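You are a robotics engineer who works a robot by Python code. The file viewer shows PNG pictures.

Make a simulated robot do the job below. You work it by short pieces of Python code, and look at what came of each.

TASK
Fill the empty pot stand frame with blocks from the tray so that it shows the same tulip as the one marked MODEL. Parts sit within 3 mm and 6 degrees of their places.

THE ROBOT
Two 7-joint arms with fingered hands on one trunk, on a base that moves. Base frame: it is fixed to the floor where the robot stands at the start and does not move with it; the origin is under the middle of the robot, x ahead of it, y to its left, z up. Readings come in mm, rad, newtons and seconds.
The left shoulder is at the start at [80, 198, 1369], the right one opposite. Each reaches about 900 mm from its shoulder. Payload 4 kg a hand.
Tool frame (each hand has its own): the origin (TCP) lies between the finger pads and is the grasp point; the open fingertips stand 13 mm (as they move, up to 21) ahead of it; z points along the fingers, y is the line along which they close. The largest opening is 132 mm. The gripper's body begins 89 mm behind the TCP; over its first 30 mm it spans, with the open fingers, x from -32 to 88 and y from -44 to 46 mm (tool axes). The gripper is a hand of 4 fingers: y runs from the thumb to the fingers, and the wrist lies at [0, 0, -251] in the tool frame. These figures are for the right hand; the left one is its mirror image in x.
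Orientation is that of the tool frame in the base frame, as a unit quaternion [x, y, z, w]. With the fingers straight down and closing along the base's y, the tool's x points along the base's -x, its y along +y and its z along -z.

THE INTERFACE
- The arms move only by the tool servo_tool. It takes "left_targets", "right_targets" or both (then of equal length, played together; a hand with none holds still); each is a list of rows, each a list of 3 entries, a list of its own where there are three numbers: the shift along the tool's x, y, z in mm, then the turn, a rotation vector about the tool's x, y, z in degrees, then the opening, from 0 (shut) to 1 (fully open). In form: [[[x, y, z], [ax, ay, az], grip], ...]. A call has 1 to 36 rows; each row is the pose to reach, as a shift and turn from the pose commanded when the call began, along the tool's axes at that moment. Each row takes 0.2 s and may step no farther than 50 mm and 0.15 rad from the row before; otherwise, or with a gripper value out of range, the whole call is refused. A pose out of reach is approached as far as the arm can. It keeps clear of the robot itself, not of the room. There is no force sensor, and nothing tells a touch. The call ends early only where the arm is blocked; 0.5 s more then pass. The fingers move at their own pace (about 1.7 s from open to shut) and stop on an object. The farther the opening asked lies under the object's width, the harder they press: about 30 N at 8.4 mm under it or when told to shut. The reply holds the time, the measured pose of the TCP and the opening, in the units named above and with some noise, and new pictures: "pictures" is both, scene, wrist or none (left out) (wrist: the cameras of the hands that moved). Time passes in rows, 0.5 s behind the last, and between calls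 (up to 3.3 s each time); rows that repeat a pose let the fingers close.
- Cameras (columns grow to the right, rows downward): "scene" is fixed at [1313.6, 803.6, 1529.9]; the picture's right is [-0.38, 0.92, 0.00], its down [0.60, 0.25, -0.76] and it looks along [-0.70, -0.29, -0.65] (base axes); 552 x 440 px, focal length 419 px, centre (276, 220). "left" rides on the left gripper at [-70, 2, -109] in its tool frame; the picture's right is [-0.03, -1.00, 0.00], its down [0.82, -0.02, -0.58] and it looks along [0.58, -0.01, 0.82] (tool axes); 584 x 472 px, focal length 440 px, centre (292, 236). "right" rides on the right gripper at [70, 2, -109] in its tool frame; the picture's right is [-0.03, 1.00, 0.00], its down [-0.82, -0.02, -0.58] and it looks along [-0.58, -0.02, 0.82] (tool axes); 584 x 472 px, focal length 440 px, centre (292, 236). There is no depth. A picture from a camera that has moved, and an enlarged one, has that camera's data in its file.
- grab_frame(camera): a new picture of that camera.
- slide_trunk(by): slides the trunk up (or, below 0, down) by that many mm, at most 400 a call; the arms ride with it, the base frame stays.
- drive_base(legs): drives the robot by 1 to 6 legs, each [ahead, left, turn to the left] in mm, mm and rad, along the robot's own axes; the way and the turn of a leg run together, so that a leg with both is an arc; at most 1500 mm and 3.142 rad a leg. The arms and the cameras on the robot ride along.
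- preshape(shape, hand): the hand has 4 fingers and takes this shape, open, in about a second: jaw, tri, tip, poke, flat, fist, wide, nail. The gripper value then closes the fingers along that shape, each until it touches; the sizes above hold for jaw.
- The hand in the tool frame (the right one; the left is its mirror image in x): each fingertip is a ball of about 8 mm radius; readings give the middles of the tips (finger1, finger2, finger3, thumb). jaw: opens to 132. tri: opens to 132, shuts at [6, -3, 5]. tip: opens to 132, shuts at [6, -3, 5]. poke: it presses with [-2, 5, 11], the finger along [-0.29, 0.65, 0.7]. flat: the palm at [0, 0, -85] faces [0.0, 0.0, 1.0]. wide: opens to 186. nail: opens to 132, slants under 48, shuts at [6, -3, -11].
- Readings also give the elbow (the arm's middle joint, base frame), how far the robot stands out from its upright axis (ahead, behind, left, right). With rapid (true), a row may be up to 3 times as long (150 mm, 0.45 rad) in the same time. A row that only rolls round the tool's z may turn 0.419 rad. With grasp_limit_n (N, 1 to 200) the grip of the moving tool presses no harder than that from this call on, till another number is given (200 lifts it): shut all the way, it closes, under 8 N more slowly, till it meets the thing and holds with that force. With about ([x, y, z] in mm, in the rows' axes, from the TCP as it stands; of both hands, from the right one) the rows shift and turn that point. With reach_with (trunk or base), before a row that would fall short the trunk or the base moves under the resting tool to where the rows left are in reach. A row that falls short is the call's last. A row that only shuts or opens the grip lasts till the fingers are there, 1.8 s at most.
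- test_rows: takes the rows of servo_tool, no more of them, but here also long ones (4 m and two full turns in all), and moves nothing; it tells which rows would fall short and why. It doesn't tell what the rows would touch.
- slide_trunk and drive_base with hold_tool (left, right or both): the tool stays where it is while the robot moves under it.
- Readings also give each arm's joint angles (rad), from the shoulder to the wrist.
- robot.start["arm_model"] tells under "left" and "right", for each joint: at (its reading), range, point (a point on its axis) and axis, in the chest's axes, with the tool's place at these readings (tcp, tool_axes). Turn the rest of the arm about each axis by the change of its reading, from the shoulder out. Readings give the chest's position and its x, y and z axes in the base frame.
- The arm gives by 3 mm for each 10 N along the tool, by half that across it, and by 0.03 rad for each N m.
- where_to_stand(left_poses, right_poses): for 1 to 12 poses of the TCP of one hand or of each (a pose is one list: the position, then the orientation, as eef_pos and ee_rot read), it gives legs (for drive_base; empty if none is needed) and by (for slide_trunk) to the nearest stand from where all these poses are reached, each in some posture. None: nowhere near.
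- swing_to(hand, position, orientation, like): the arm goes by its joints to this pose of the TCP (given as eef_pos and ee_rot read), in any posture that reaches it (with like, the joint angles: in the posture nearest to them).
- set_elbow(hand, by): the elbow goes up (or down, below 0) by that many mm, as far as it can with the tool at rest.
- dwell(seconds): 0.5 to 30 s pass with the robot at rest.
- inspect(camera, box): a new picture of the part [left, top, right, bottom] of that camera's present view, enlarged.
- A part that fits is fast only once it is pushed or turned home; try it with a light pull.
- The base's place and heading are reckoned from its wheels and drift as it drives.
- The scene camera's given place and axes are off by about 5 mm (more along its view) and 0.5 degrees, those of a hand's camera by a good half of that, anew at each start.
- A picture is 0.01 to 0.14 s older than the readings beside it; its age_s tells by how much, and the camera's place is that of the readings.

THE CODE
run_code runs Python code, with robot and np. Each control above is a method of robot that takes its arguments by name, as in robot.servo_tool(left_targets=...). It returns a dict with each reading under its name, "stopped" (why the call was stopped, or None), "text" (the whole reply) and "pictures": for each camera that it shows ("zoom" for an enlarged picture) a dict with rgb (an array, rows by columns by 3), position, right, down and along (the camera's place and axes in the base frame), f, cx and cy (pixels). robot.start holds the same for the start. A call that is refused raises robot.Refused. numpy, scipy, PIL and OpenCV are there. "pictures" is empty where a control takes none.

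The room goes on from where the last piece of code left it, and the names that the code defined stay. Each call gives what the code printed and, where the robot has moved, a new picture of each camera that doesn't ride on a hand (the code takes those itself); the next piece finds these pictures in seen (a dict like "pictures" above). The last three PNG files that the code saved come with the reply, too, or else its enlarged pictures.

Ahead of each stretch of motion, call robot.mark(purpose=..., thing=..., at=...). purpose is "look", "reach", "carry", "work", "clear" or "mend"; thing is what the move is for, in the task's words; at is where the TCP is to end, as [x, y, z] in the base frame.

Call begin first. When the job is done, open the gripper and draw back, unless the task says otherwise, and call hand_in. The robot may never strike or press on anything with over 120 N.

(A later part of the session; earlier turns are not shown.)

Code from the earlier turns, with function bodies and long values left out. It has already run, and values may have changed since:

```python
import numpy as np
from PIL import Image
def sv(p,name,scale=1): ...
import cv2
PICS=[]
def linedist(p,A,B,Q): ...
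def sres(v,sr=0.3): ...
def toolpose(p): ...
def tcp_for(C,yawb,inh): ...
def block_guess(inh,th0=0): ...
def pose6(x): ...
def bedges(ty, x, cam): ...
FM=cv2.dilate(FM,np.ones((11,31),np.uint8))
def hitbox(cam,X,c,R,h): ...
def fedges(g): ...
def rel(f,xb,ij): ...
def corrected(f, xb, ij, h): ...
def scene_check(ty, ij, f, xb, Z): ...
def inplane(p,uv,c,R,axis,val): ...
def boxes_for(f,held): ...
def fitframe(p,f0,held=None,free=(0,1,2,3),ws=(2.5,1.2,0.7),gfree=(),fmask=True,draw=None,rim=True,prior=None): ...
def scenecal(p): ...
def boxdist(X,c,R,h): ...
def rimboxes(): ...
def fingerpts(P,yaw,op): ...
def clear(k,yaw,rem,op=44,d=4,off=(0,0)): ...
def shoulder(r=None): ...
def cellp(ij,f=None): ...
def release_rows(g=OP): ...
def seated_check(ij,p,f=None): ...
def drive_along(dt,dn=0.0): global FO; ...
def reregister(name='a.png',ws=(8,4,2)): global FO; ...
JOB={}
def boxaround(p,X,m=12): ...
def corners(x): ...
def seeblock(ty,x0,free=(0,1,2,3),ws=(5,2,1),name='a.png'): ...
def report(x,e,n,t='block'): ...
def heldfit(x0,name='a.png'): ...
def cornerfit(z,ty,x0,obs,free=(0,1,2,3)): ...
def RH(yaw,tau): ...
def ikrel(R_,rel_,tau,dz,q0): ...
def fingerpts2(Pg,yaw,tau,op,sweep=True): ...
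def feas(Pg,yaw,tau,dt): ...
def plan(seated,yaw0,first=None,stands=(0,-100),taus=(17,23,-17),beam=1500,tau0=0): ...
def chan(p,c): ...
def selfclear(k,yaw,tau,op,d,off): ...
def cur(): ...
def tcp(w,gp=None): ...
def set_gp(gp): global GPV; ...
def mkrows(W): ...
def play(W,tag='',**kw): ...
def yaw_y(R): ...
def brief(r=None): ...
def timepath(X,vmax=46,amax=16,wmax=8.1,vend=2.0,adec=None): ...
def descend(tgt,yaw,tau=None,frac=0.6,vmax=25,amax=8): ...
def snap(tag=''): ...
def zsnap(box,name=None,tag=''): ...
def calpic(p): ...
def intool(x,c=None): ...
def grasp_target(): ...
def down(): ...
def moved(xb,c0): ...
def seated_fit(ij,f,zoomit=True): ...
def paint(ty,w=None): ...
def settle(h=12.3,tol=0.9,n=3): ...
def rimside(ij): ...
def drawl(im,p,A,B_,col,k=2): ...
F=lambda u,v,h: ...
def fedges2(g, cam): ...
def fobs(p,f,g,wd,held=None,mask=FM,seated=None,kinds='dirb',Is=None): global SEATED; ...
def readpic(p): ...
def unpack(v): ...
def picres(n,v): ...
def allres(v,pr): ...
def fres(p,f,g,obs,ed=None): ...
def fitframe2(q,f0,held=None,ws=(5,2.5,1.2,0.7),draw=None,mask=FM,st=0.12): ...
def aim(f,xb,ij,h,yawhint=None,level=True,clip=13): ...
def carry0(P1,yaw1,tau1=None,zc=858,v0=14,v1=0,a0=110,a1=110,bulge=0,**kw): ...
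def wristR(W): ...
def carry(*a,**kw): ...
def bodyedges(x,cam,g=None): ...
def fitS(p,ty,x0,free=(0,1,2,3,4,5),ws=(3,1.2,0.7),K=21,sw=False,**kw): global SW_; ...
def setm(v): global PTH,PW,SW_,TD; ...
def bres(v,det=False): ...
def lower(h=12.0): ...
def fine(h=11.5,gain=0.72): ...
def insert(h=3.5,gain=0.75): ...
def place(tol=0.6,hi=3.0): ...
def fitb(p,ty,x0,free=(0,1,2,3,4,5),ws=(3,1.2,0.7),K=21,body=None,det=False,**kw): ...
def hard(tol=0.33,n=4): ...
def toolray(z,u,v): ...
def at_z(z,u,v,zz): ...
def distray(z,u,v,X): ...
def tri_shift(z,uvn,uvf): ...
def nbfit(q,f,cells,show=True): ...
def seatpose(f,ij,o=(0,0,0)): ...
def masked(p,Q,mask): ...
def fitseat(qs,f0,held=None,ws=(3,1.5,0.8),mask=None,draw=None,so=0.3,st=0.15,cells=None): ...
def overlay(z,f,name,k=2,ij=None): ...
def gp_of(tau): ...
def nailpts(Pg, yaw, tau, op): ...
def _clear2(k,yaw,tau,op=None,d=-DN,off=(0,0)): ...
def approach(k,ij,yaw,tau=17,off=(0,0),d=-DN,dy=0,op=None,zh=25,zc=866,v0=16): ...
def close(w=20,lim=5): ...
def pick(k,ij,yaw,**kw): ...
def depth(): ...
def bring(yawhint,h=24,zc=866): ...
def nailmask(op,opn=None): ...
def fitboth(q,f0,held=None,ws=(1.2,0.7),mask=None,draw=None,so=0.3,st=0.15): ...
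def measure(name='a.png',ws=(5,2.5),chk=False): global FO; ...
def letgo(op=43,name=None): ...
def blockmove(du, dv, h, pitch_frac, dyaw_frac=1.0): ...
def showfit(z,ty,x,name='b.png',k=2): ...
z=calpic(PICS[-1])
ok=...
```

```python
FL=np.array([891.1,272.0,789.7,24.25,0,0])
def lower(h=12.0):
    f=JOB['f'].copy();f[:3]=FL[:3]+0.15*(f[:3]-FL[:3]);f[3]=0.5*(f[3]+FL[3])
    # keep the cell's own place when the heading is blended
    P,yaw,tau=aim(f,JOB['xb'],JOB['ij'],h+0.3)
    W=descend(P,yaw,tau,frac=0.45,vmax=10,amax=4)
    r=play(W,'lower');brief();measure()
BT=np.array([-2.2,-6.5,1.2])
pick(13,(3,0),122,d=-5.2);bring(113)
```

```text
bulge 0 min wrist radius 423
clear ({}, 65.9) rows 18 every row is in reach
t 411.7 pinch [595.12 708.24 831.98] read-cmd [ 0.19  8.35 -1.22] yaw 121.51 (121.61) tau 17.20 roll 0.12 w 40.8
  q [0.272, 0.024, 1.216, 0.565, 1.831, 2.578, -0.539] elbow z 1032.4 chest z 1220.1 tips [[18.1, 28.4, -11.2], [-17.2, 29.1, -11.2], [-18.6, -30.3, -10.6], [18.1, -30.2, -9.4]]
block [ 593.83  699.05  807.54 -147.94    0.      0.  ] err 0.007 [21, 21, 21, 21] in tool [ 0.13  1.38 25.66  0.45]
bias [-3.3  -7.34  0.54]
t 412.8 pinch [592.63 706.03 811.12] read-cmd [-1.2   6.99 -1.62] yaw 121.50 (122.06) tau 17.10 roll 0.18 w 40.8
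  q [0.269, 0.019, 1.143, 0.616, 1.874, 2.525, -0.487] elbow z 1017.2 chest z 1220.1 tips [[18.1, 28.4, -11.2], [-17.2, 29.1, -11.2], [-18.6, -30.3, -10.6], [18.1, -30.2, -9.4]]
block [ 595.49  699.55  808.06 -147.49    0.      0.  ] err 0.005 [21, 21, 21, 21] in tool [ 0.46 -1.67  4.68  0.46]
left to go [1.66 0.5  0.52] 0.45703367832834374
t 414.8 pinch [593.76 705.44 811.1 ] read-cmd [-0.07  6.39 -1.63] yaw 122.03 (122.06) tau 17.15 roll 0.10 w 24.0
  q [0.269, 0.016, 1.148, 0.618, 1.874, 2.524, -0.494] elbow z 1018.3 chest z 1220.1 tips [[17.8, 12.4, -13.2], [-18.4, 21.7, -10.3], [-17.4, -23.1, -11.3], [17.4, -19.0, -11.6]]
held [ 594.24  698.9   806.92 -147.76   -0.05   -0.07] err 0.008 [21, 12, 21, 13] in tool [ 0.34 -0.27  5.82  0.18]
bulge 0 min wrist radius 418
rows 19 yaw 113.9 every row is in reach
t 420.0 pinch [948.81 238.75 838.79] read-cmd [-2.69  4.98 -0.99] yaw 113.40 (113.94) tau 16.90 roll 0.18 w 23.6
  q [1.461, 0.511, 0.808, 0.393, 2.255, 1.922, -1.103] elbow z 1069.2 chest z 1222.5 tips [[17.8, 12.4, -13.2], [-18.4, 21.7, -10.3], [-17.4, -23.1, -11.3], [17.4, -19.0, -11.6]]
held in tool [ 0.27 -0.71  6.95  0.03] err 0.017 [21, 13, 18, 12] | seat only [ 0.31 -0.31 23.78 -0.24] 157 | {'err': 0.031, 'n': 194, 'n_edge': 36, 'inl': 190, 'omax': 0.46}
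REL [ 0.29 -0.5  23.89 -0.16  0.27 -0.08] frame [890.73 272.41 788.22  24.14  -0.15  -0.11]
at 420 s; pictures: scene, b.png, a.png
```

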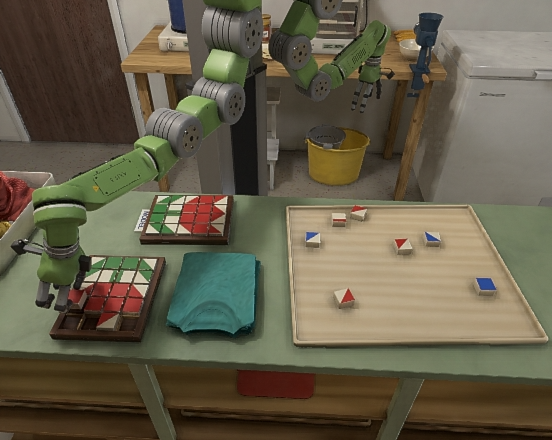

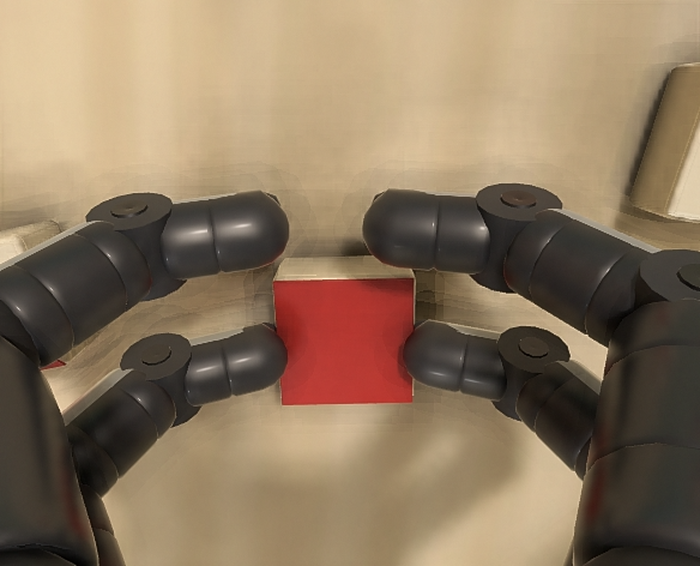

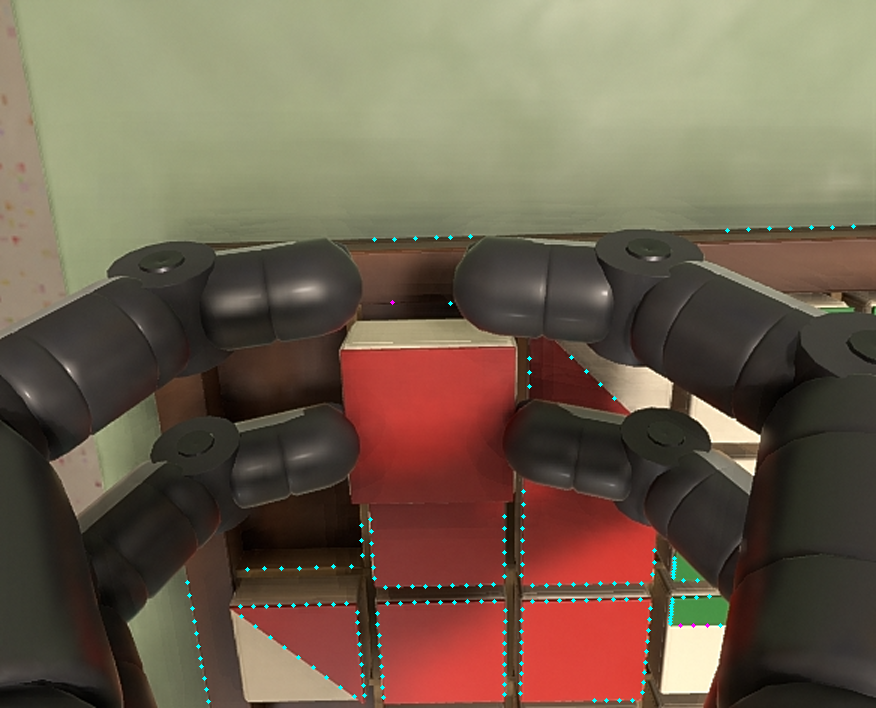

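```python
FMN=nailmask(30,22.5)|nailmask(30,14)|nailmask(27,8);FM[:]=FMN
ok=place(tol=0.42,hi=depth());print(ok)
if ok: ok=letgo();print(ok)
```

```text
t 421.2 pinch [948.91 239.27 828.27] read-cmd [-2.47  5.46 -1.57] yaw 114.04 (114.16) tau 16.97 roll 0.37 w 23.6
  q [1.461, 0.513, 0.78, 0.396, 2.271, 1.892, -1.091] elbow z 1065.8 chest z 1222.5 tips [[17.8, 12.4, -13.2], [-18.4, 21.7, -10.3], [-17.4, -23.1, -11.3], [17.4, -19.0, -11.6]]
held in tool [ 0.28 -0.69  6.84  0.05] err 0.019 [21, 13, 19, 12] | seat only [ 0.34  0.15 14.05  0.32] 143 | {'err': 0.026, 'n': 175, 'n_edge': 29, 'inl': 172, 'omax': 0.5}
REL [ 0.3  -0.09 14.22  0.34  0.31  0.  ] frame [890.86 272.42 788.27  23.87  -0.01  -0.01]
step [-0.23 -0.03 -1.85 -0.25  0.    0.  ]
t 421.9 pinch [948.98 239.13 826.21] read-cmd [-2.17  5.35 -1.78] yaw 113.53 (113.91) tau 16.86 roll 0.36 w 23.6
  q [1.461, 0.52, 0.768, 0.394, 2.271, 1.887, -1.08] elbow z 1067.1 chest z 1222.5 tips [[17.8, 12.4, -13.2], [-18.4, 21.7, -10.3], [-17.4, -23.1, -11.3], [17.4, -19.0, -11.6]]
held in tool [ 0.27 -0.67  6.89  0.04] err 0.022 [21, 13, 19, 12] | seat only [ 0.24 -0.44 11.19 -0.03] 138 | {'err': 0.029, 'n': 166, 'n_edge': 27, 'inl': 163, 'omax': 0.47}
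REL [ 0.24 -0.63 11.33  0.02  0.19 -0.05] frame [890.42 272.86 789.25  23.94  -0.05   0.01]
step [-0.34  0.34  0.   -0.02  0.    0.  ]
t 422.3 pinch [949.61 239.64 825.33] read-cmd [-1.2   5.51 -2.66] yaw 113.46 (113.90) tau 16.78 roll 0.41 w 23.6
  q [1.461, 0.517, 0.771, 0.396, 2.271, 1.888, -1.079] elbow z 1066.2 chest z 1222.5 tips [[17.8, 12.4, -13.2], [-18.4, 21.7, -10.3], [-17.4, -23.1, -11.3], [17.4, -19.0, -11.6]]
held in tool [ 0.27 -0.7   6.89  0.04] err 0.018 [21, 13, 20, 12] | seat only [ 0.16  0.29 11.2  -0.22] 137 | {'err': 0.023, 'n': 166, 'n_edge': 27, 'inl': 164, 'omax': 0.46}
REL [ 0.15  0.15 11.23 -0.16  0.28 -0.01] frame [890.43 272.36 789.27  24.09  -0.    -0.09]
step [-0.06 -0.15 -6.88  0.12  0.    0.  ]
t 423.6 pinch [949.31 239.34 817.63] read-cmd [-1.44  5.37 -3.48] yaw 113.46 (114.02) tau 16.78 roll 0.41 w 23.6
  q [1.461, 0.52, 0.75, 0.398, 2.281, 1.868, -1.065] elbow z 1058.7 chest z 1222.5 tips [[17.8, 12.4, -13.2], [-18.4, 21.7, -10.3], [-17.4, -23.1, -11.3], [17.4, -19.0, -11.6]]
held in tool [ 0.28 -0.69  6.83  0.05] err 0.013 [21, 13, 21, 12] | seat only [ 0.04 -0.31  3.8  -0.22] 133 | {'err': 0.028, 'n': 163, 'n_edge': 28, 'inl': 163, 'omax': 0.45}
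REL [-0.04 -0.42  3.79 -0.19  0.49 -0.42] frame [890.04 272.64 789.78  24.26  -0.2   -0.07]
True
SEATED (3, 0) [-0.01 -0.47  0.1   0.1  -0.01 -0.3 ] 0.012 [21, 21, 21, 21] frame inl 199 203
True
at 425 s; pictures: scene, a.png, b.png
```

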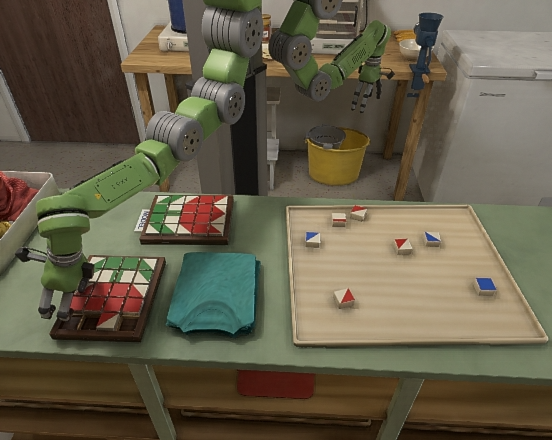

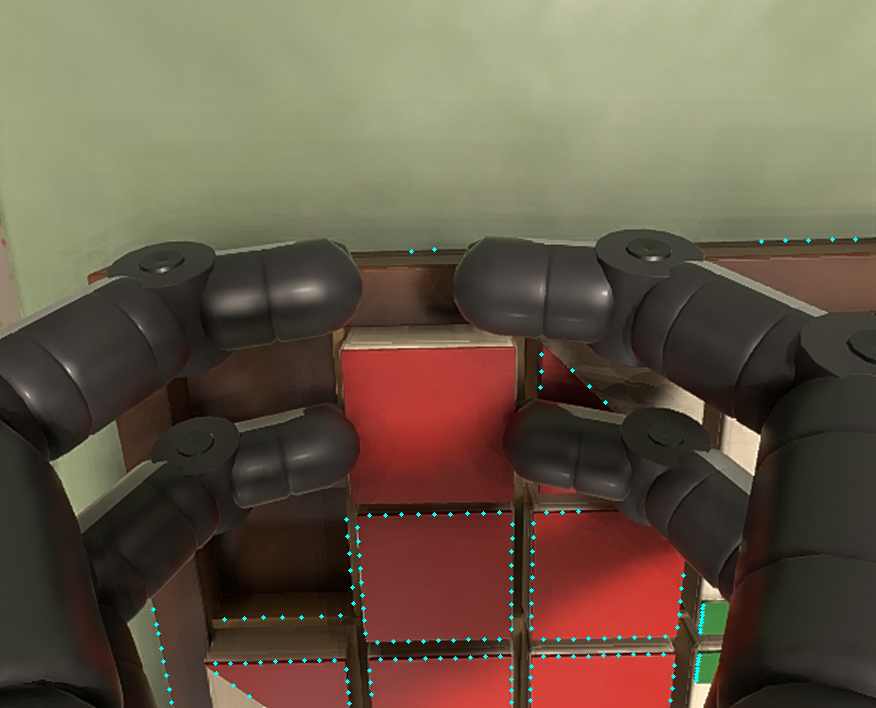

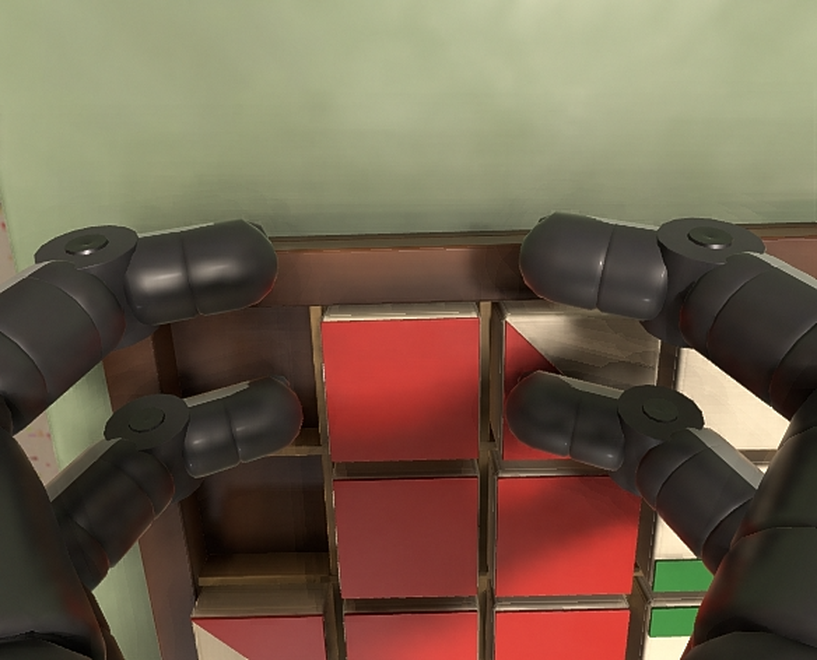

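```python
FL=np.array([890.6,272.4,789.3,24.1,0,0]);BT=np.array([-2.4,-6.8,0.8])
pick(9,(4,0),121,d=-5.3);bring(113)
```

```text
bulge 0 min wrist radius 404
clear ({}, 98.1) rows 23 every row is in reach
t 430.5 pinch [460.73 828.32 830.81] read-cmd [ 2.17  8.07 -1.99] yaw 120.55 (120.80) tau 17.12 roll 0.29 w 42.6
  q [-0.04, 0.511, 0.745, 0.436, 1.97, 2.499, -0.112] elbow z 1068.2 chest z 1228.5 tips [[17.9, 28.8, -11.6], [-17.3, 29.6, -10.2], [-17.8, -30.1, -10.4], [18.7, -30.1, -10.4]]
block [ 456.35  818.78  808.21 -148.8     0.      0.  ] err 0.007 [21, 21, 21] in tool [ 0.13  2.65 24.59  0.4 ]
bias [-4.61 -8.27  1.21]
t 431.8 pinch [457.93 828.12 813.41] read-cmd [ 1.58  9.34 -0.1 ] yaw 120.55 (121.20) tau 17.12 roll 0.29 w 42.6
  q [-0.045, 0.513, 0.681, 0.475, 2.009, 2.45, -0.065] elbow z 1054.7 chest z 1228.5 tips [[17.9, 28.8, -11.6], [-17.3, 29.6, -10.2], [-17.8, -30.1, -10.4], [18.7, -30.1, -10.4]]
block [ 456.91  818.7   807.19 -148.37    0.      0.  ] err 0.006 [21, 21, 21] in tool [ 0.36 -0.43  6.32  0.42]
left to go [ 0.55 -0.08 -1.02] 0.4208974782389987
t 434.5 pinch [458.1  827.93 813.04] read-cmd [1.31 9.22 0.34] yaw 120.97 (121.63) tau 17.06 roll 0.26 w 23.6
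  q [-0.047, 0.511, 0.681, 0.476, 2.011, 2.447, -0.07] elbow z 1053.5 chest z 1228.5 tips [[17.8, 12.6, -13.0], [-18.2, 22.9, -11.3], [-18.7, -22.7, -11.1], [18.3, -17.0, -12.0]]
held [ 456.86  818.52  806.8  -148.32   -0.11   -0.09] err 0.008 [21, 21, 13] in tool [0.2  0.04 5.89 0.05]
bulge 0 min wrist radius 420
rows 24 yaw 114.1 every row is in reach
t 440.3 pinch [985.45 255.72 837.1 ] read-cmd [-2.31  4.95 -2.72] yaw 113.62 (114.10) tau 16.87 roll 0.37 w 23.2
  q [1.431, 0.789, 0.513, 0.297, 2.32, 1.782, -0.981] elbow z 1100.9 chest z 1230.7 tips [[17.8, 12.6, -13.0], [-17.4, 22.8, -11.2], [-18.7, -22.7, -11.1], [18.3, -17.0, -12.0]]
held in tool [-0.01 -0.27  6.89 -0.02] err 0.013 [21, 21, 12] | seat only [-0.17  0.15 22.69 -0.08] 90 | {'err': 0.026, 'n': 133, 'n_edge': 41, 'inl': 131, 'omax': 0.52}
REL [-0.29 -0.19 22.9  -0.08 -0.    1.59] frame [890.83 272.59 789.61  24.15  -0.12   0.07]
at 440 s; pictures: scene, b.png, a.png
```

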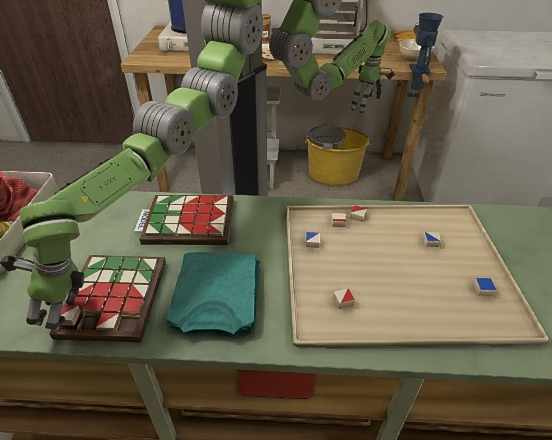

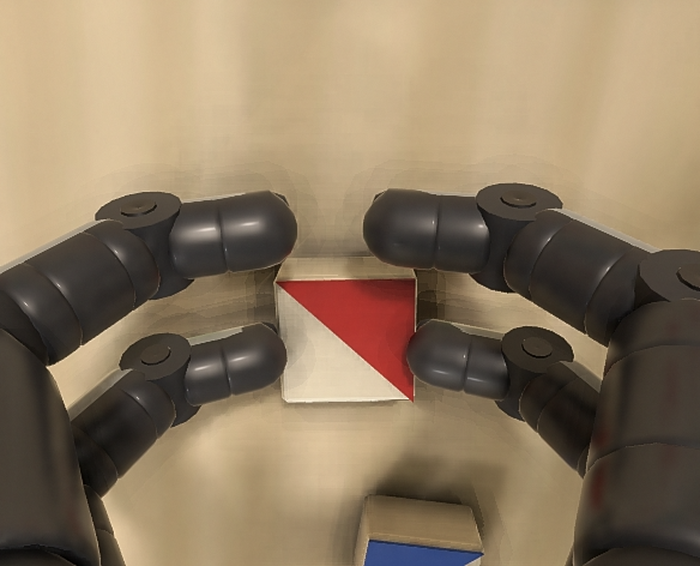

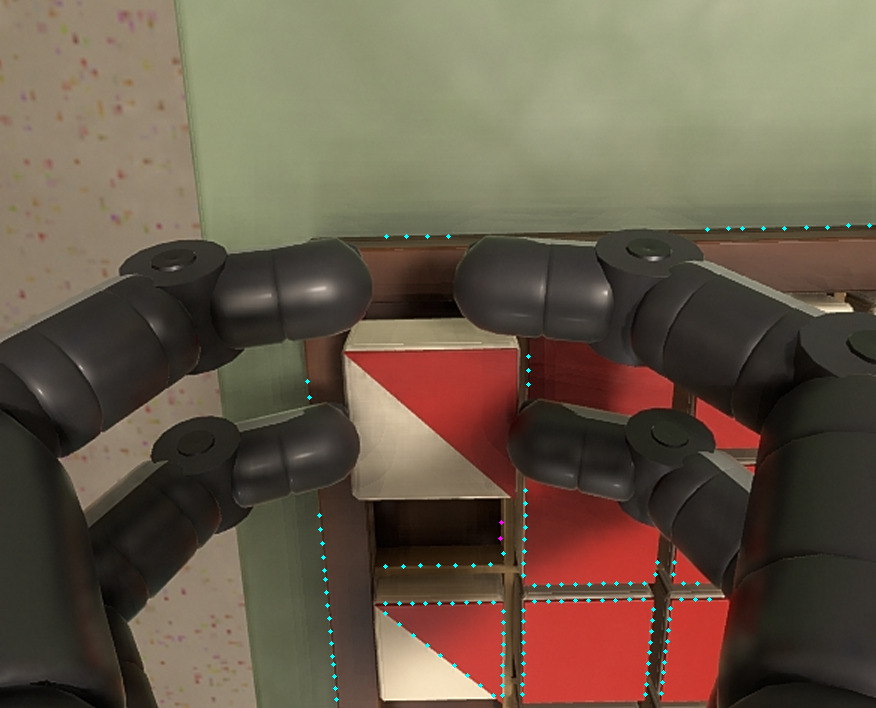

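```python
ok=place(tol=0.42,hi=depth());print(ok)
if ok: ok=letgo();print(ok)
```

```text
t 441.4 pinch [984.65 253.28 828.78] read-cmd [-3.41  3.11 -0.58] yaw 113.71 (114.15) tau 15.52 roll 0.02 w 23.2
  q [1.445, 0.806, 0.473, 0.297, 2.354, 1.756, -0.977] elbow z 1103.2 chest z 1230.7 tips [[17.8, 12.6, -13.0], [-17.4, 22.8, -11.2], [-18.7, -22.7, -11.1], [18.3, -17.0, -12.0]]
held in tool [-0.16 -0.32  6.86  0.02] err 0.013 [21, 21, 12] | seat only [-1.1  -1.69 13.41 -0.12] 82 | {'err': 0.029, 'n': 124, 'n_edge': 39, 'inl': 122, 'omax': 0.51}
REL [-1.23 -1.83 13.38 -0.08 -0.18  0.31] frame [891.14 274.35 788.66  24.25  -0.08   0.05]
step [ 0.27  1.57 -1.19  0.06  0.    0.  ]
t 442.1 pinch [986.05 257.08 824.28] read-cmd [-2.28  5.34 -3.89] yaw 113.71 (114.21) tau 15.52 roll 0.02 w 23.2
  q [1.438, 0.813, 0.457, 0.297, 2.358, 1.747, -0.965] elbow z 1099.8 chest z 1230.7 tips [[17.8, 12.6, -13.0], [-17.4, 22.8, -11.2], [-18.7, -22.7, -11.1], [18.3, -17.0, -12.0]]
held in tool [-0.16 -0.28  6.86  0.05] err 0.016 [21, 21, 11] | seat only [ 0.51  1.15 10.31 -0.09] 79 | {'err': 0.025, 'n': 123, 'n_edge': 41, 'inl': 121, 'omax': 0.51}
REL [ 0.39  1.05 10.24 -0.02 -0.07  0.25] frame [891.05 272.59 790.6   24.28  -0.03   0.02]
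step [ 0.06 -0.81  0.99  0.01  0.    0.  ]
t 442.9 pinch [985.09 254.96 825.67] read-cmd [-3.29  4.03 -3.5 ] yaw 113.82 (114.22) tau 15.56 roll -0.12 w 23.2
  q [1.442, 0.806, 0.469, 0.298, 2.356, 1.752, -0.972] elbow z 1099.8 chest z 1230.7 tips [[17.8, 12.6, -13.0], [-17.4, 22.8, -11.2], [-18.7, -22.7, -11.1], [18.3, -17.0, -12.0]]
held in tool [-0.19 -0.27  6.94  0.06] err 0.016 [21, 21, 11] | seat only [-0.4   0.44 11.28  0.02] 81 | {'err': 0.025, 'n': 123, 'n_edge': 39, 'inl': 122, 'omax': 0.53}
REL [-0.58  0.15 11.41 -0.   -0.12  0.31] frame [891.57 272.97 790.49  24.28  -0.1    0.12]
step [0.43 0.07 0.   0.   0.   0.  ]
t 443.6 pinch [988.05 256.18 826.88] read-cmd [-0.76  5.18 -2.29] yaw 113.71 (114.22) tau 15.52 roll 0.02 w 23.2
  q [1.44, 0.824, 0.449, 0.293, 2.358, 1.745, -0.965] elbow z 1099.7 chest z 1230.7 tips [[17.8, 12.6, -13.0], [-17.4, 22.8, -11.2], [-18.3, -21.5, -11.0], [18.3, -17.0, -12.0]]
held in tool [-0.21 -0.22  6.94  0.04] err 0.012 [21, 21, 11] | seat only [ 0.9   0.3  10.95 -0.07] 80 | {'err': 0.027, 'n': 121, 'n_edge': 40, 'inl': 120, 'omax': 0.5}
REL [ 0.78  0.15 10.93 -0.05 -0.16  0.09] frame [890.71 272.53 790.83  24.31  -0.06   0.03]
step [-0.49 -0.34 -6.51  0.04  0.    0.  ]
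t 444.8 pinch [986.83 254.96 820.51] read-cmd [-1.49  4.3  -2.14] yaw 113.79 (114.26) tau 15.43 roll 0.09 w 23.6
  q [1.442, 0.836, 0.422, 0.293, 2.367, 1.726, -0.956] elbow z 1098.8 chest z 1230.7 tips [[17.8, 12.6, -13.0], [-17.2, 22.5, -10.8], [-18.3, -21.5, -11.0], [18.3, -17.0, -12.0]]
held in tool [-0.1   0.26  6.84  0.07] err 0.014 [21, 21, 11] | seat only [ 0.45 -0.62  5.15  0.05] 72 | {'err': 0.026, 'n': 112, 'n_edge': 37, 'inl': 112, 'omax': 0.48}
REL [ 0.39 -0.72  5.09  0.11 -0.71  0.39] frame [890.1  272.97 790.19  24.22  -0.09  -0.  ]
True
SEATED (4, 0) [ 0.06 -0.15  0.17  0.78  0.01  0.15] 0.009 [21, 21, 21] frame inl 141 143
True
at 446 s; pictures: scene, a.png, b.png
```

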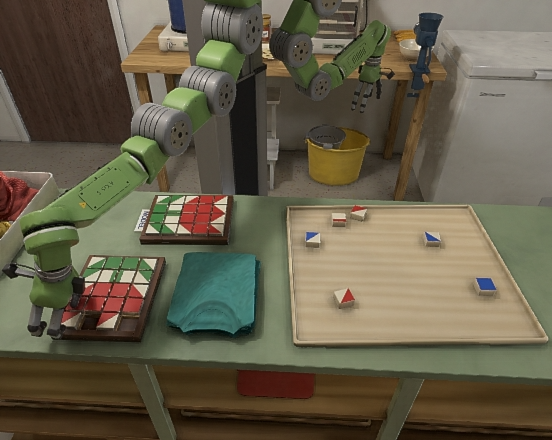

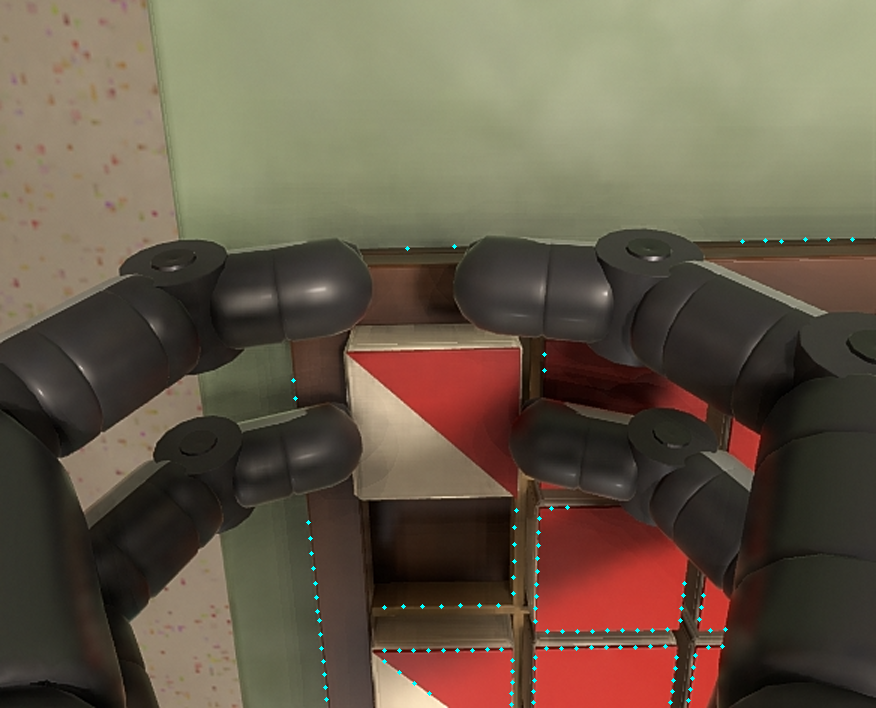

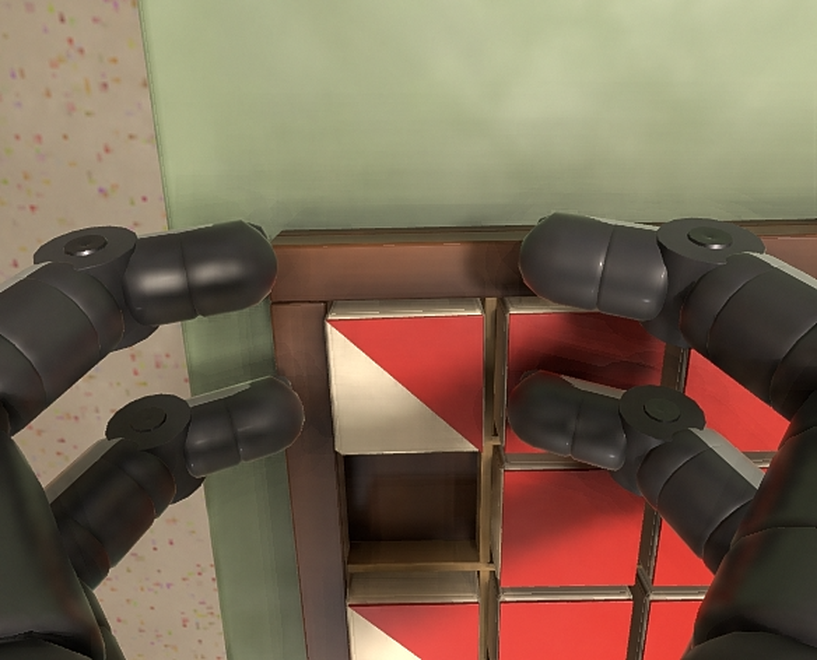

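```python
FL=np.array([890.8,272.6,789.9,24.2,0,0]);BT=np.array([-2.8,-7,0.8])
pick(20,(4,1),43,d=-5.3);bring(113)
```

```text
bulge 0 min wrist radius 524
clear ({}, 51.3) rows 19 every row is in reach
t 450.9 pinch [679.69 746.11 829.83] read-cmd [ 2.78  6.74 -2.97] yaw 42.07 (42.67) tau 17.36 roll 0.02 w 42.3
  q [0.487, 0.716, 0.34, 0.672, 2.03, 2.726, 0.604] elbow z 1055.2 chest z 1232.0 tips [[18.3, 29.3, -11.0], [-18.2, 30.3, -10.6], [-18.3, -28.3, -11.2], [17.6, -30.0, -10.1]]
block [676.49 740.73 809.21  43.37   0.     0.  ] err 0.011 [21, 21, 21] in tool [-0.62  1.29 23.59  0.7 ]
bias [-3.22 -5.63  2.21]
t 452.0 pinch [677.23 745.79 809.4 ] read-cmd [ 0.75  5.06 -5.11] yaw 42.71 (43.37) tau 17.44 roll -0.09 w 42.3
  q [0.483, 0.754, 0.232, 0.707, 2.11, 2.632, 0.677] elbow z 1042.9 chest z 1232.0 tips [[18.3, 29.3, -11.0], [-18.2, 30.3, -10.6], [-18.3, -28.3, -11.2], [17.6, -30.0, -10.1]]
block [676.81 741.03 809.09  43.52   0.     0.  ] err 0.015 [21, 21, 21] in tool [-0.43 -0.01  5.42  0.15]
left to go [ 0.32  0.29 -0.12] 0.15289225631932624
t 457.2 pinch [677.95 747.27 812.75] read-cmd [ 1.46  6.53 -1.76] yaw 43.06 (43.37) tau 17.30 roll 0.03 w 24.3
  q [0.482, 0.754, 0.234, 0.703, 2.107, 2.632, 0.67] elbow z 1046.3 chest z 1232.0 tips [[17.8, 13.5, -12.4], [-18.4, 23.7, -11.2], [-18.2, -21.7, -10.9], [18.2, -18.1, -11.4]]
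held [677.17 741.3  807.31  43.05   1.06  -1.49] err 0.013 [13, 21, 21] in tool [-0.89 -0.05  7.21 -0.32]
bulge 0 min wrist radius 528
rows 18 yaw 114.6 every row is in reach
t 461.7 pinch [970.32 290.62 840.7 ] read-cmd [-1.89  4.58 -1.34] yaw 114.25 (114.57) tau 16.87 roll 0.05 w 24.2
  q [1.374, 0.649, 0.637, 0.368, 2.272, 1.873, -0.991] elbow z 1085.2 chest z 1232.6 tips [[17.8, 13.5, -12.4], [-17.2, 22.2, -11.1], [-18.2, -21.7, -10.9], [18.2, -18.1, -11.4]]
held in tool [-0.99 -0.26  7.06  0.23] err 0.011 [12, 21, 11] | seat only [-0.51 -1.58 24.84  0.7 ] 132 | {'err': 0.023, 'n': 189, 'n_edge': 57, 'inl': 184, 'omax': 0.55}
REL [-0.59 -1.7  24.94  0.66 -0.25  3.41] frame [891.31 273.19 789.55  24.13  -0.15  -0.05]
at 462 s; pictures: scene, b.png, a.png
```

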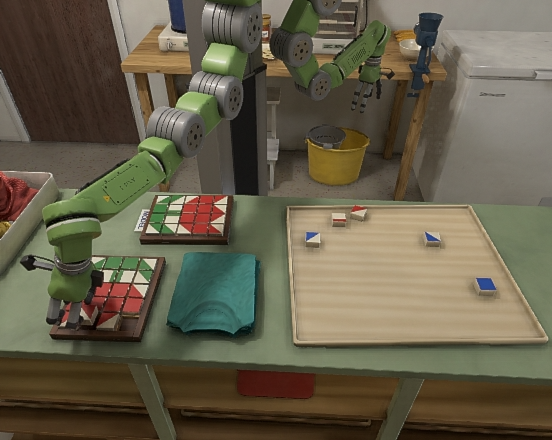

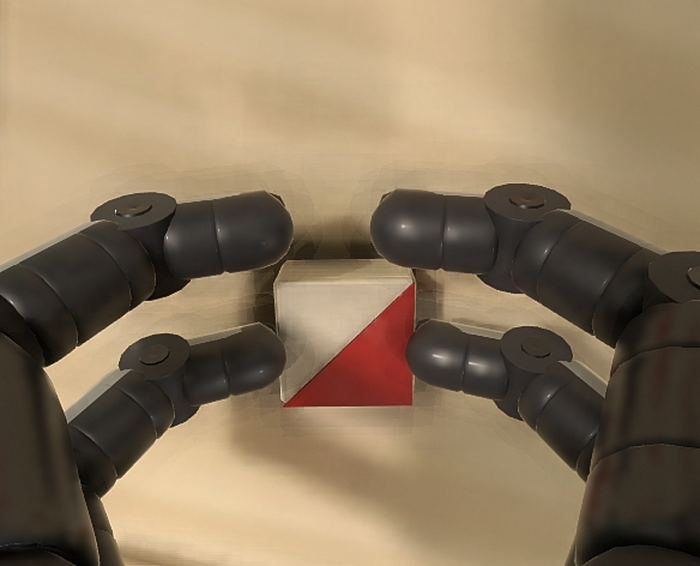

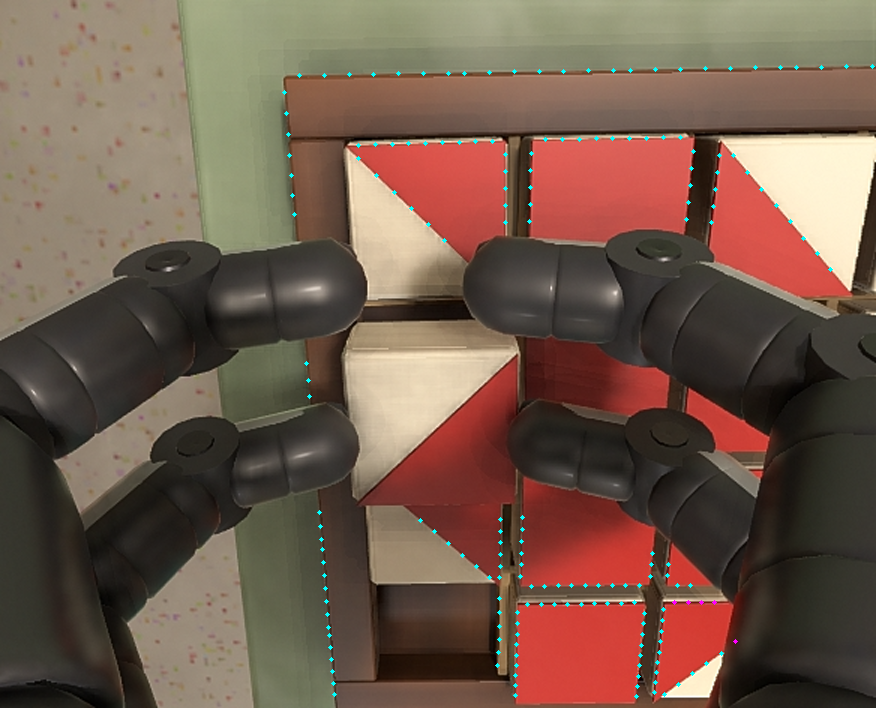

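```python
ok=place(tol=0.48,hi=depth());print(ok)
if ok: ok=letgo();print(ok)
```

```text
t 462.6 pinch [970.66 290.68 826.17] read-cmd [-1.62  4.79 -3.9 ] yaw 113.37 (113.94) tau 13.85 roll 0.38 w 24.2
  q [1.391, 0.717, 0.552, 0.344, 2.332, 1.847, -0.974] elbow z 1089.2 chest z 1232.6 tips [[17.8, 13.5, -12.4], [-17.2, 22.2, -11.1], [-18.2, -21.7, -10.9], [18.2, -18.1, -11.4]]
held in tool [-1.37 -0.22  6.99  0.2 ] err 0.017 [12, 21, 17] | seat only [ 0.83 -0.57 12.7  -0.12] 130 | {'err': 0.021, 'n': 185, 'n_edge': 53, 'inl': 183, 'omax': 0.58}
REL [ 0.72 -0.67 12.73 -0.19 -0.09  0.66] frame [889.98 272.5  789.89  24.33  -0.15   0.01]
step [-0.67  0.23 -0.67  0.14  0.    0.  ]
t 463.4 pinch [969.35 291.06 827.09] read-cmd [-2.25  4.96 -2.31] yaw 113.39 (114.08) tau 13.79 roll 0.28 w 24.2
  q [1.391, 0.703, 0.562, 0.349, 2.332, 1.85, -0.976] elbow z 1088.6 chest z 1232.6 tips [[17.8, 13.5, -12.4], [-17.2, 22.2, -11.1], [-18.2, -21.7, -10.9], [18.2, -18.1, -11.4]]
held in tool [-1.36 -0.25  6.96  0.23] err 0.021 [12, 21, 20] | seat only [-0.66  0.3  11.97 -0.08] 135 | {'err': 0.021, 'n': 190, 'n_edge': 53, 'inl': 186, 'omax': 0.56}
REL [-0.74  0.2  11.97 -0.11  0.11  0.57] frame [891.01 272.45 789.92  24.43  -0.08  -0.05]
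step [0.55 0.09 0.   0.08 0.   0.  ]
t 463.9 pinch [970.77 291.89 826.89] read-cmd [-1.38  5.69 -2.51] yaw 113.95 (114.16) tau 13.78 roll 0.35 w 24.2
  q [1.391, 0.712, 0.555, 0.346, 2.334, 1.845, -0.981] elbow z 1088.9 chest z 1232.6 tips [[17.8, 13.5, -12.4], [-17.2, 22.2, -11.1], [-18.2, -21.7, -10.9], [18.2, -18.1, -11.4]]
held in tool [-1.35 -0.23  6.93  0.23] err 0.016 [12, 21, 17] | seat only [ 0.18  0.01 11.9   0.41] 129 | {'err': 0.021, 'n': 186, 'n_edge': 53, 'inl': 185, 'omax': 0.58}
REL [ 0.1  -0.07 11.91  0.36  0.33  0.45] frame [890.44 273.   790.08  24.03  -0.09  -0.01]
step [-0.09  0.02 -7.67 -0.27  0.    0.  ]
t 465.0 pinch [970.88 291.23 818.72] read-cmd [-1.17  5.01 -3.  ] yaw 113.63 (113.89) tau 13.70 roll 0.38 w 24.1
  q [1.391, 0.707, 0.539, 0.353, 2.344, 1.826, -0.963] elbow z 1085.4 chest z 1232.6 tips [[17.8, 13.5, -12.4], [-17.2, 22.2, -11.1], [-18.2, -21.7, -10.9], [18.2, -18.1, -11.4]]
held in tool [-1.36 -0.35  6.95  0.29] err 0.012 [12, 21, 21] | seat only [-0.44  0.38  3.53  0.15] 127 | {'err': 0.023, 'n': 176, 'n_edge': 50, 'inl': 176, 'omax': 0.61}
REL [-0.54  0.34  3.49  0.14  0.5   0.95] frame [891.23 272.78 790.78  24.04  -0.03  -0.01]
True
SEATED (4, 1) [-0.3   0.05  0.11 -0.11 -0.12  0.33] 0.012 [21, 21, 21] frame inl 220 221
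True
at 466 s; pictures: scene, a.png, b.png
```

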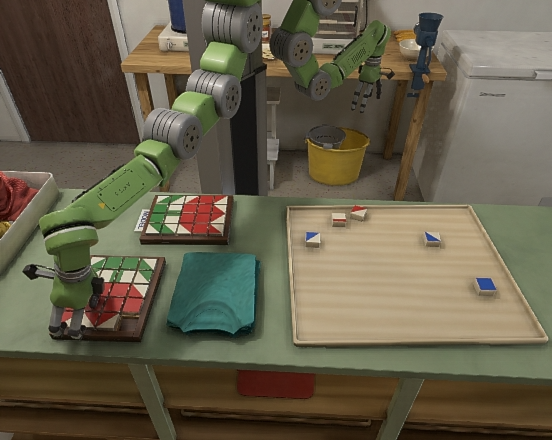

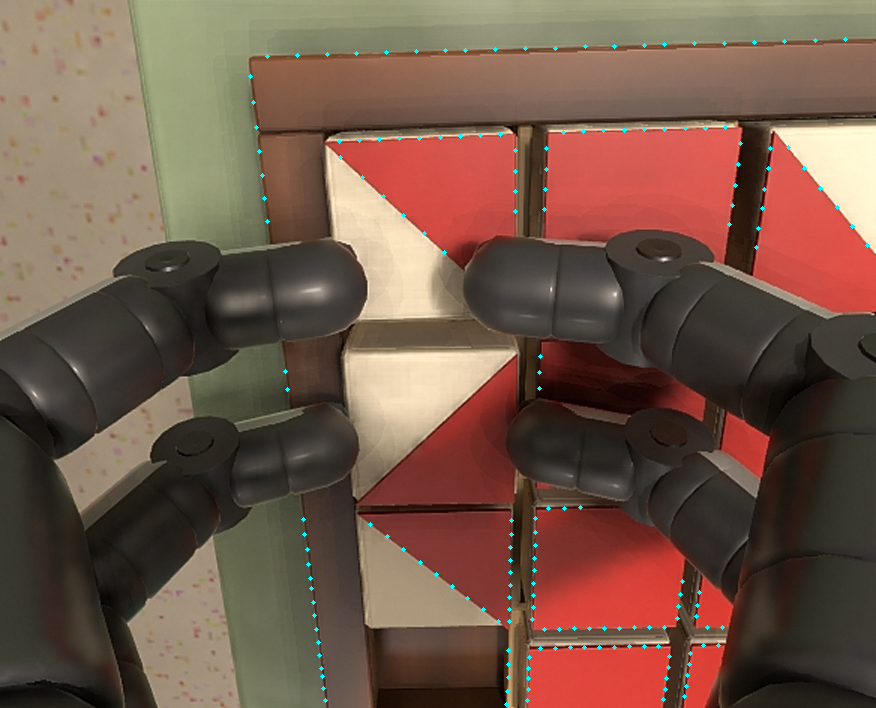

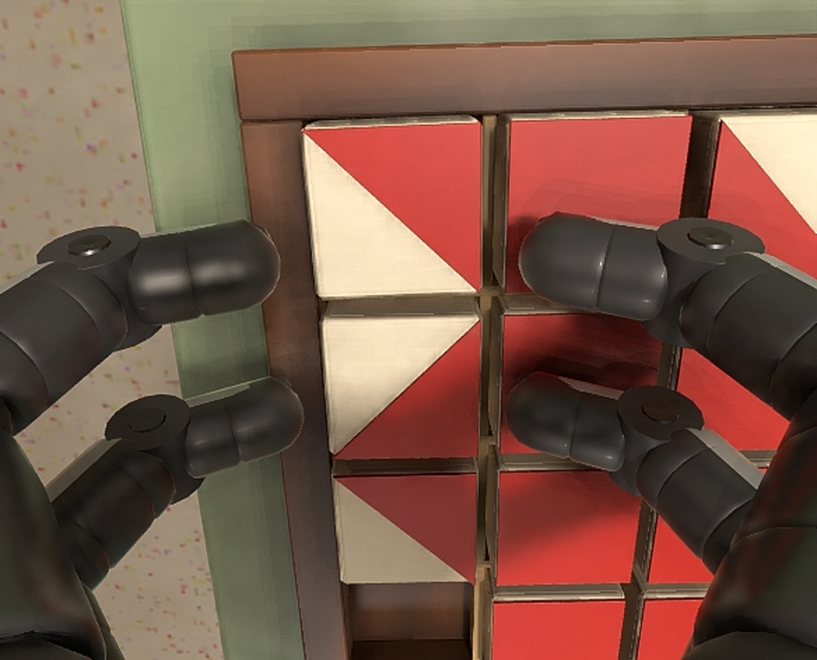

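```python
BT=np.array([-2.4,-6.8,1.4])
pick(1,(4,3),179,d=-5.3);bring(113)
```

```text
bulge 90 min wrist radius 360
clear ({}, 8.6) rows 22 every row is in reach
t 471.6 pinch [382.38 689.56 833.55] read-cmd [0.43 7.55 0.15] yaw 178.22 (178.92) tau 17.03 roll 0.31 w 41.9
  q [-0.26, -0.492, 1.407, 0.972, 1.866, 2.471, -0.937] elbow z 1005.0 chest z 1228.2 tips [[17.5, 29.0, -11.0], [-18.1, 29.4, -10.6], [-17.8, -29.7, -10.7], [17.8, -29.2, -11.0]]
block [381.42 680.33 806.53 179.58   0.     0.  ] err 0.010 [21, 21, 21] in tool [-0.51  1.69 26.87  0.65]
bias [-2.94 -8.48 -0.47]
t 472.6 pinch [381.68 688.2  811.69] read-cmd [ 0.27  7.87 -0.14] yaw 179.17 (179.58) tau 16.91 roll 0.11 w 41.9
  q [-0.264, -0.482, 1.323, 1.014, 1.923, 2.4, -0.883] elbow z 995.6 chest z 1228.2 tips [[17.5, 29.0, -11.0], [-18.1, 29.4, -10.6], [-17.8, -29.7, -10.7], [17.8, -29.2, -11.0]]
block [381.51 680.19 807.07 179.52   0.     0.  ] err 0.011 [21, 21, 21] in tool [ 0.1   0.14  4.77 -0.06]
left to go [ 0.1  -0.14  0.53] -0.055595940803755184
t 475.2 pinch [381.48 689.04 809.79] read-cmd [ 0.07  8.71 -2.04] yaw 179.06 (179.58) tau 16.91 roll 0.09 w 23.5
  q [-0.264, -0.483, 1.325, 1.016, 1.923, 2.4, -0.883] elbow z 995.6 chest z 1228.2 tips [[17.7, 13.1, -14.1], [-18.0, 22.9, -11.2], [-18.0, -21.7, -11.0], [18.1, -16.5, -11.8]]
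held [381.28 679.76 805.61 179.39   0.23   1.24] err 0.011 [12, 21, 21] in tool [-0.13  0.58  6.23 -0.19]
bulge 60 min wrist radius 355
rows 21 yaw 114.3 every row is in reach
t 480.6 pinch [937.8  365.57 839.07] read-cmd [-2.3   5.64 -2.05] yaw 113.95 (114.30) tau 16.98 roll -0.06 w 23.4
  q [1.236, 0.497, 0.742, 0.49, 2.176, 2.028, -0.955] elbow z 1063.3 chest z 1231.1 tips [[17.7, 13.1, -14.1], [-18.0, 22.9, -11.2], [-18.0, -21.7, -11.0], [18.1, -16.5, -11.8]]
held in tool [ 0.12  0.12  5.5  -0.05] err 0.017 [13, 21, 21] | seat only [ 0.81 -0.99 25.13  0.08] 107 | {'err': 0.02, 'n': 120, 'n_edge': 13, 'inl': 120, 'omax': 0.57}
REL [ 0.91 -1.   25.26  0.07  0.35  1.3 ] frame [890.46 272.29 789.94  24.19  -0.04   0.03]
at 481 s; pictures: scene, b.png, a.png
```

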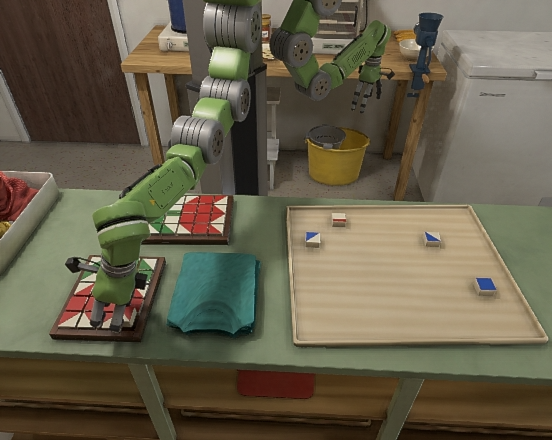

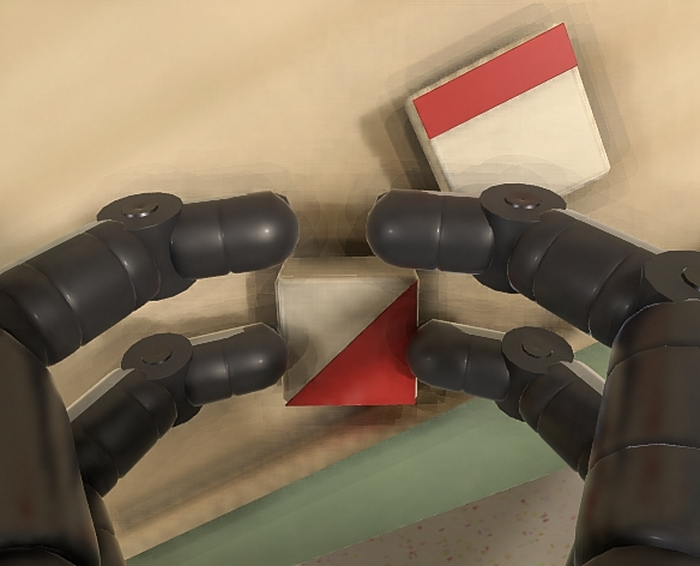

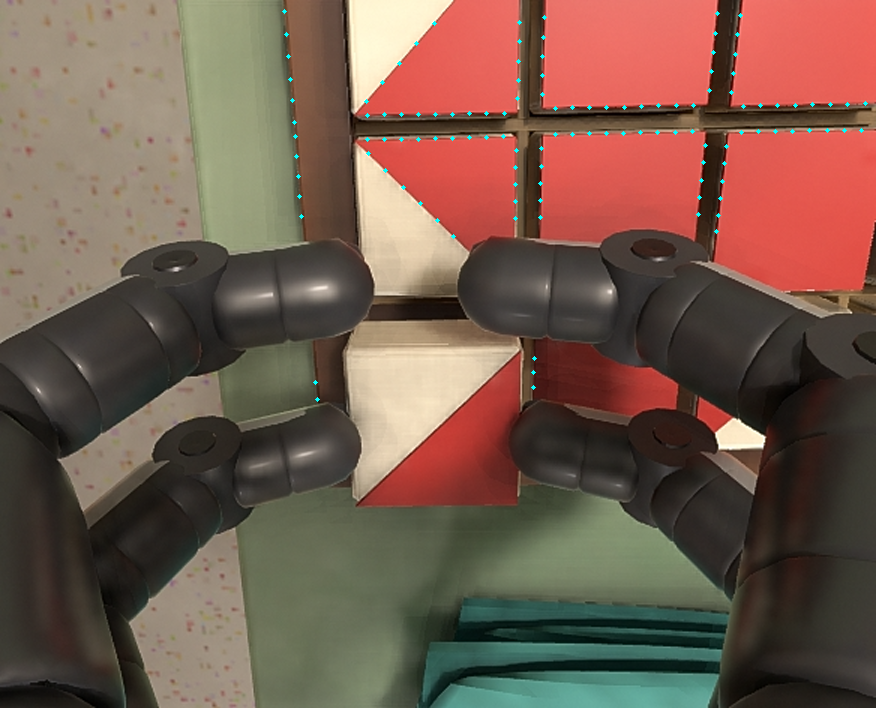

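```python
ok=place(tol=0.48,hi=depth()-0.6);print(ok)
if ok: ok=letgo();print(ok)
```

```text
t 481.5 pinch [937.72 366.79 827.01] read-cmd [-1.67  6.59 -1.51] yaw 113.86 (114.24) tau 15.72 roll 0.33 w 23.4
  q [1.241, 0.504, 0.709, 0.49, 2.21, 2.004, -0.939] elbow z 1054.5 chest z 1231.1 tips [[17.7, 13.1, -14.1], [-18.0, 22.9, -11.2], [-18.0, -21.7, -11.0], [18.1, -16.5, -11.8]]
held in tool [-0.02  0.12  5.51 -0.02] err 0.013 [14, 21, 21] | seat only [-0.51  1.19 12.36  0.02] 99 | {'err': 0.02, 'n': 113, 'n_edge': 14, 'inl': 113, 'omax': 0.52}
REL [-0.5   1.2  12.36  0.07  0.68  0.13] frame [891.54 271.67 790.11  24.16   0.04   0.03]
step [ 0.68 -0.64  0.   -0.05  0.    0.  ]
t 482.1 pinch [938.82 365.69 826.61] read-cmd [-1.25  6.13 -1.91] yaw 113.86 (114.19) tau 15.72 roll 0.33 w 23.4
  q [1.244, 0.508, 0.707, 0.489, 2.21, 2.004, -0.942] elbow z 1056.9 chest z 1231.1 tips [[17.7, 13.1, -14.1], [-18.0, 22.9, -11.2], [-18.0, -21.7, -11.0], [18.1, -16.5, -11.8]]
held in tool [ 0.02  0.13  5.45 -0.06] err 0.010 [13, 21, 21] | seat only [-0.08 -0.04 12.82  0.06] 98 | {'err': 0.023, 'n': 113, 'n_edge': 14, 'inl': 113, 'omax': 0.49}
REL [ 0.   -0.01 12.99  0.06  0.46  0.11] frame [891.25 271.95 789.63  24.07  -0.04  -0.02]
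step [-0.    0.01 -7.79 -0.05  0.    0.  ]
t 483.3 pinch [938.62 365.29 817.61] read-cmd [-1.44  5.73 -3.12] yaw 113.86 (114.15) tau 15.72 roll 0.33 w 23.5
  q [1.244, 0.51, 0.684, 0.492, 2.224, 1.977, -0.925] elbow z 1053.4 chest z 1231.1 tips [[17.7, 13.1, -14.1], [-18.0, 22.9, -11.2], [-18.0, -21.7, -11.0], [18.1, -16.5, -11.8]]
held in tool [-0.01  0.19  5.56 -0.03] err 0.011 [13, 21, 21] | seat only [-0.32 -0.43  4.25  0.07] 93 | {'err': 0.023, 'n': 119, 'n_edge': 25, 'inl': 119, 'omax': 0.48}
REL [-0.27 -0.37  4.38  0.1   0.72  0.18] frame [891.13 272.39 790.37  24.02  -0.06  -0.01]
True
SEATED (4, 3) [-0.11 -0.42 -0.1  -0.12 -0.04  0.44] 0.01 [21, 21, 21] frame inl 140 140
True
at 484 s; pictures: scene, a.png, b.png
```

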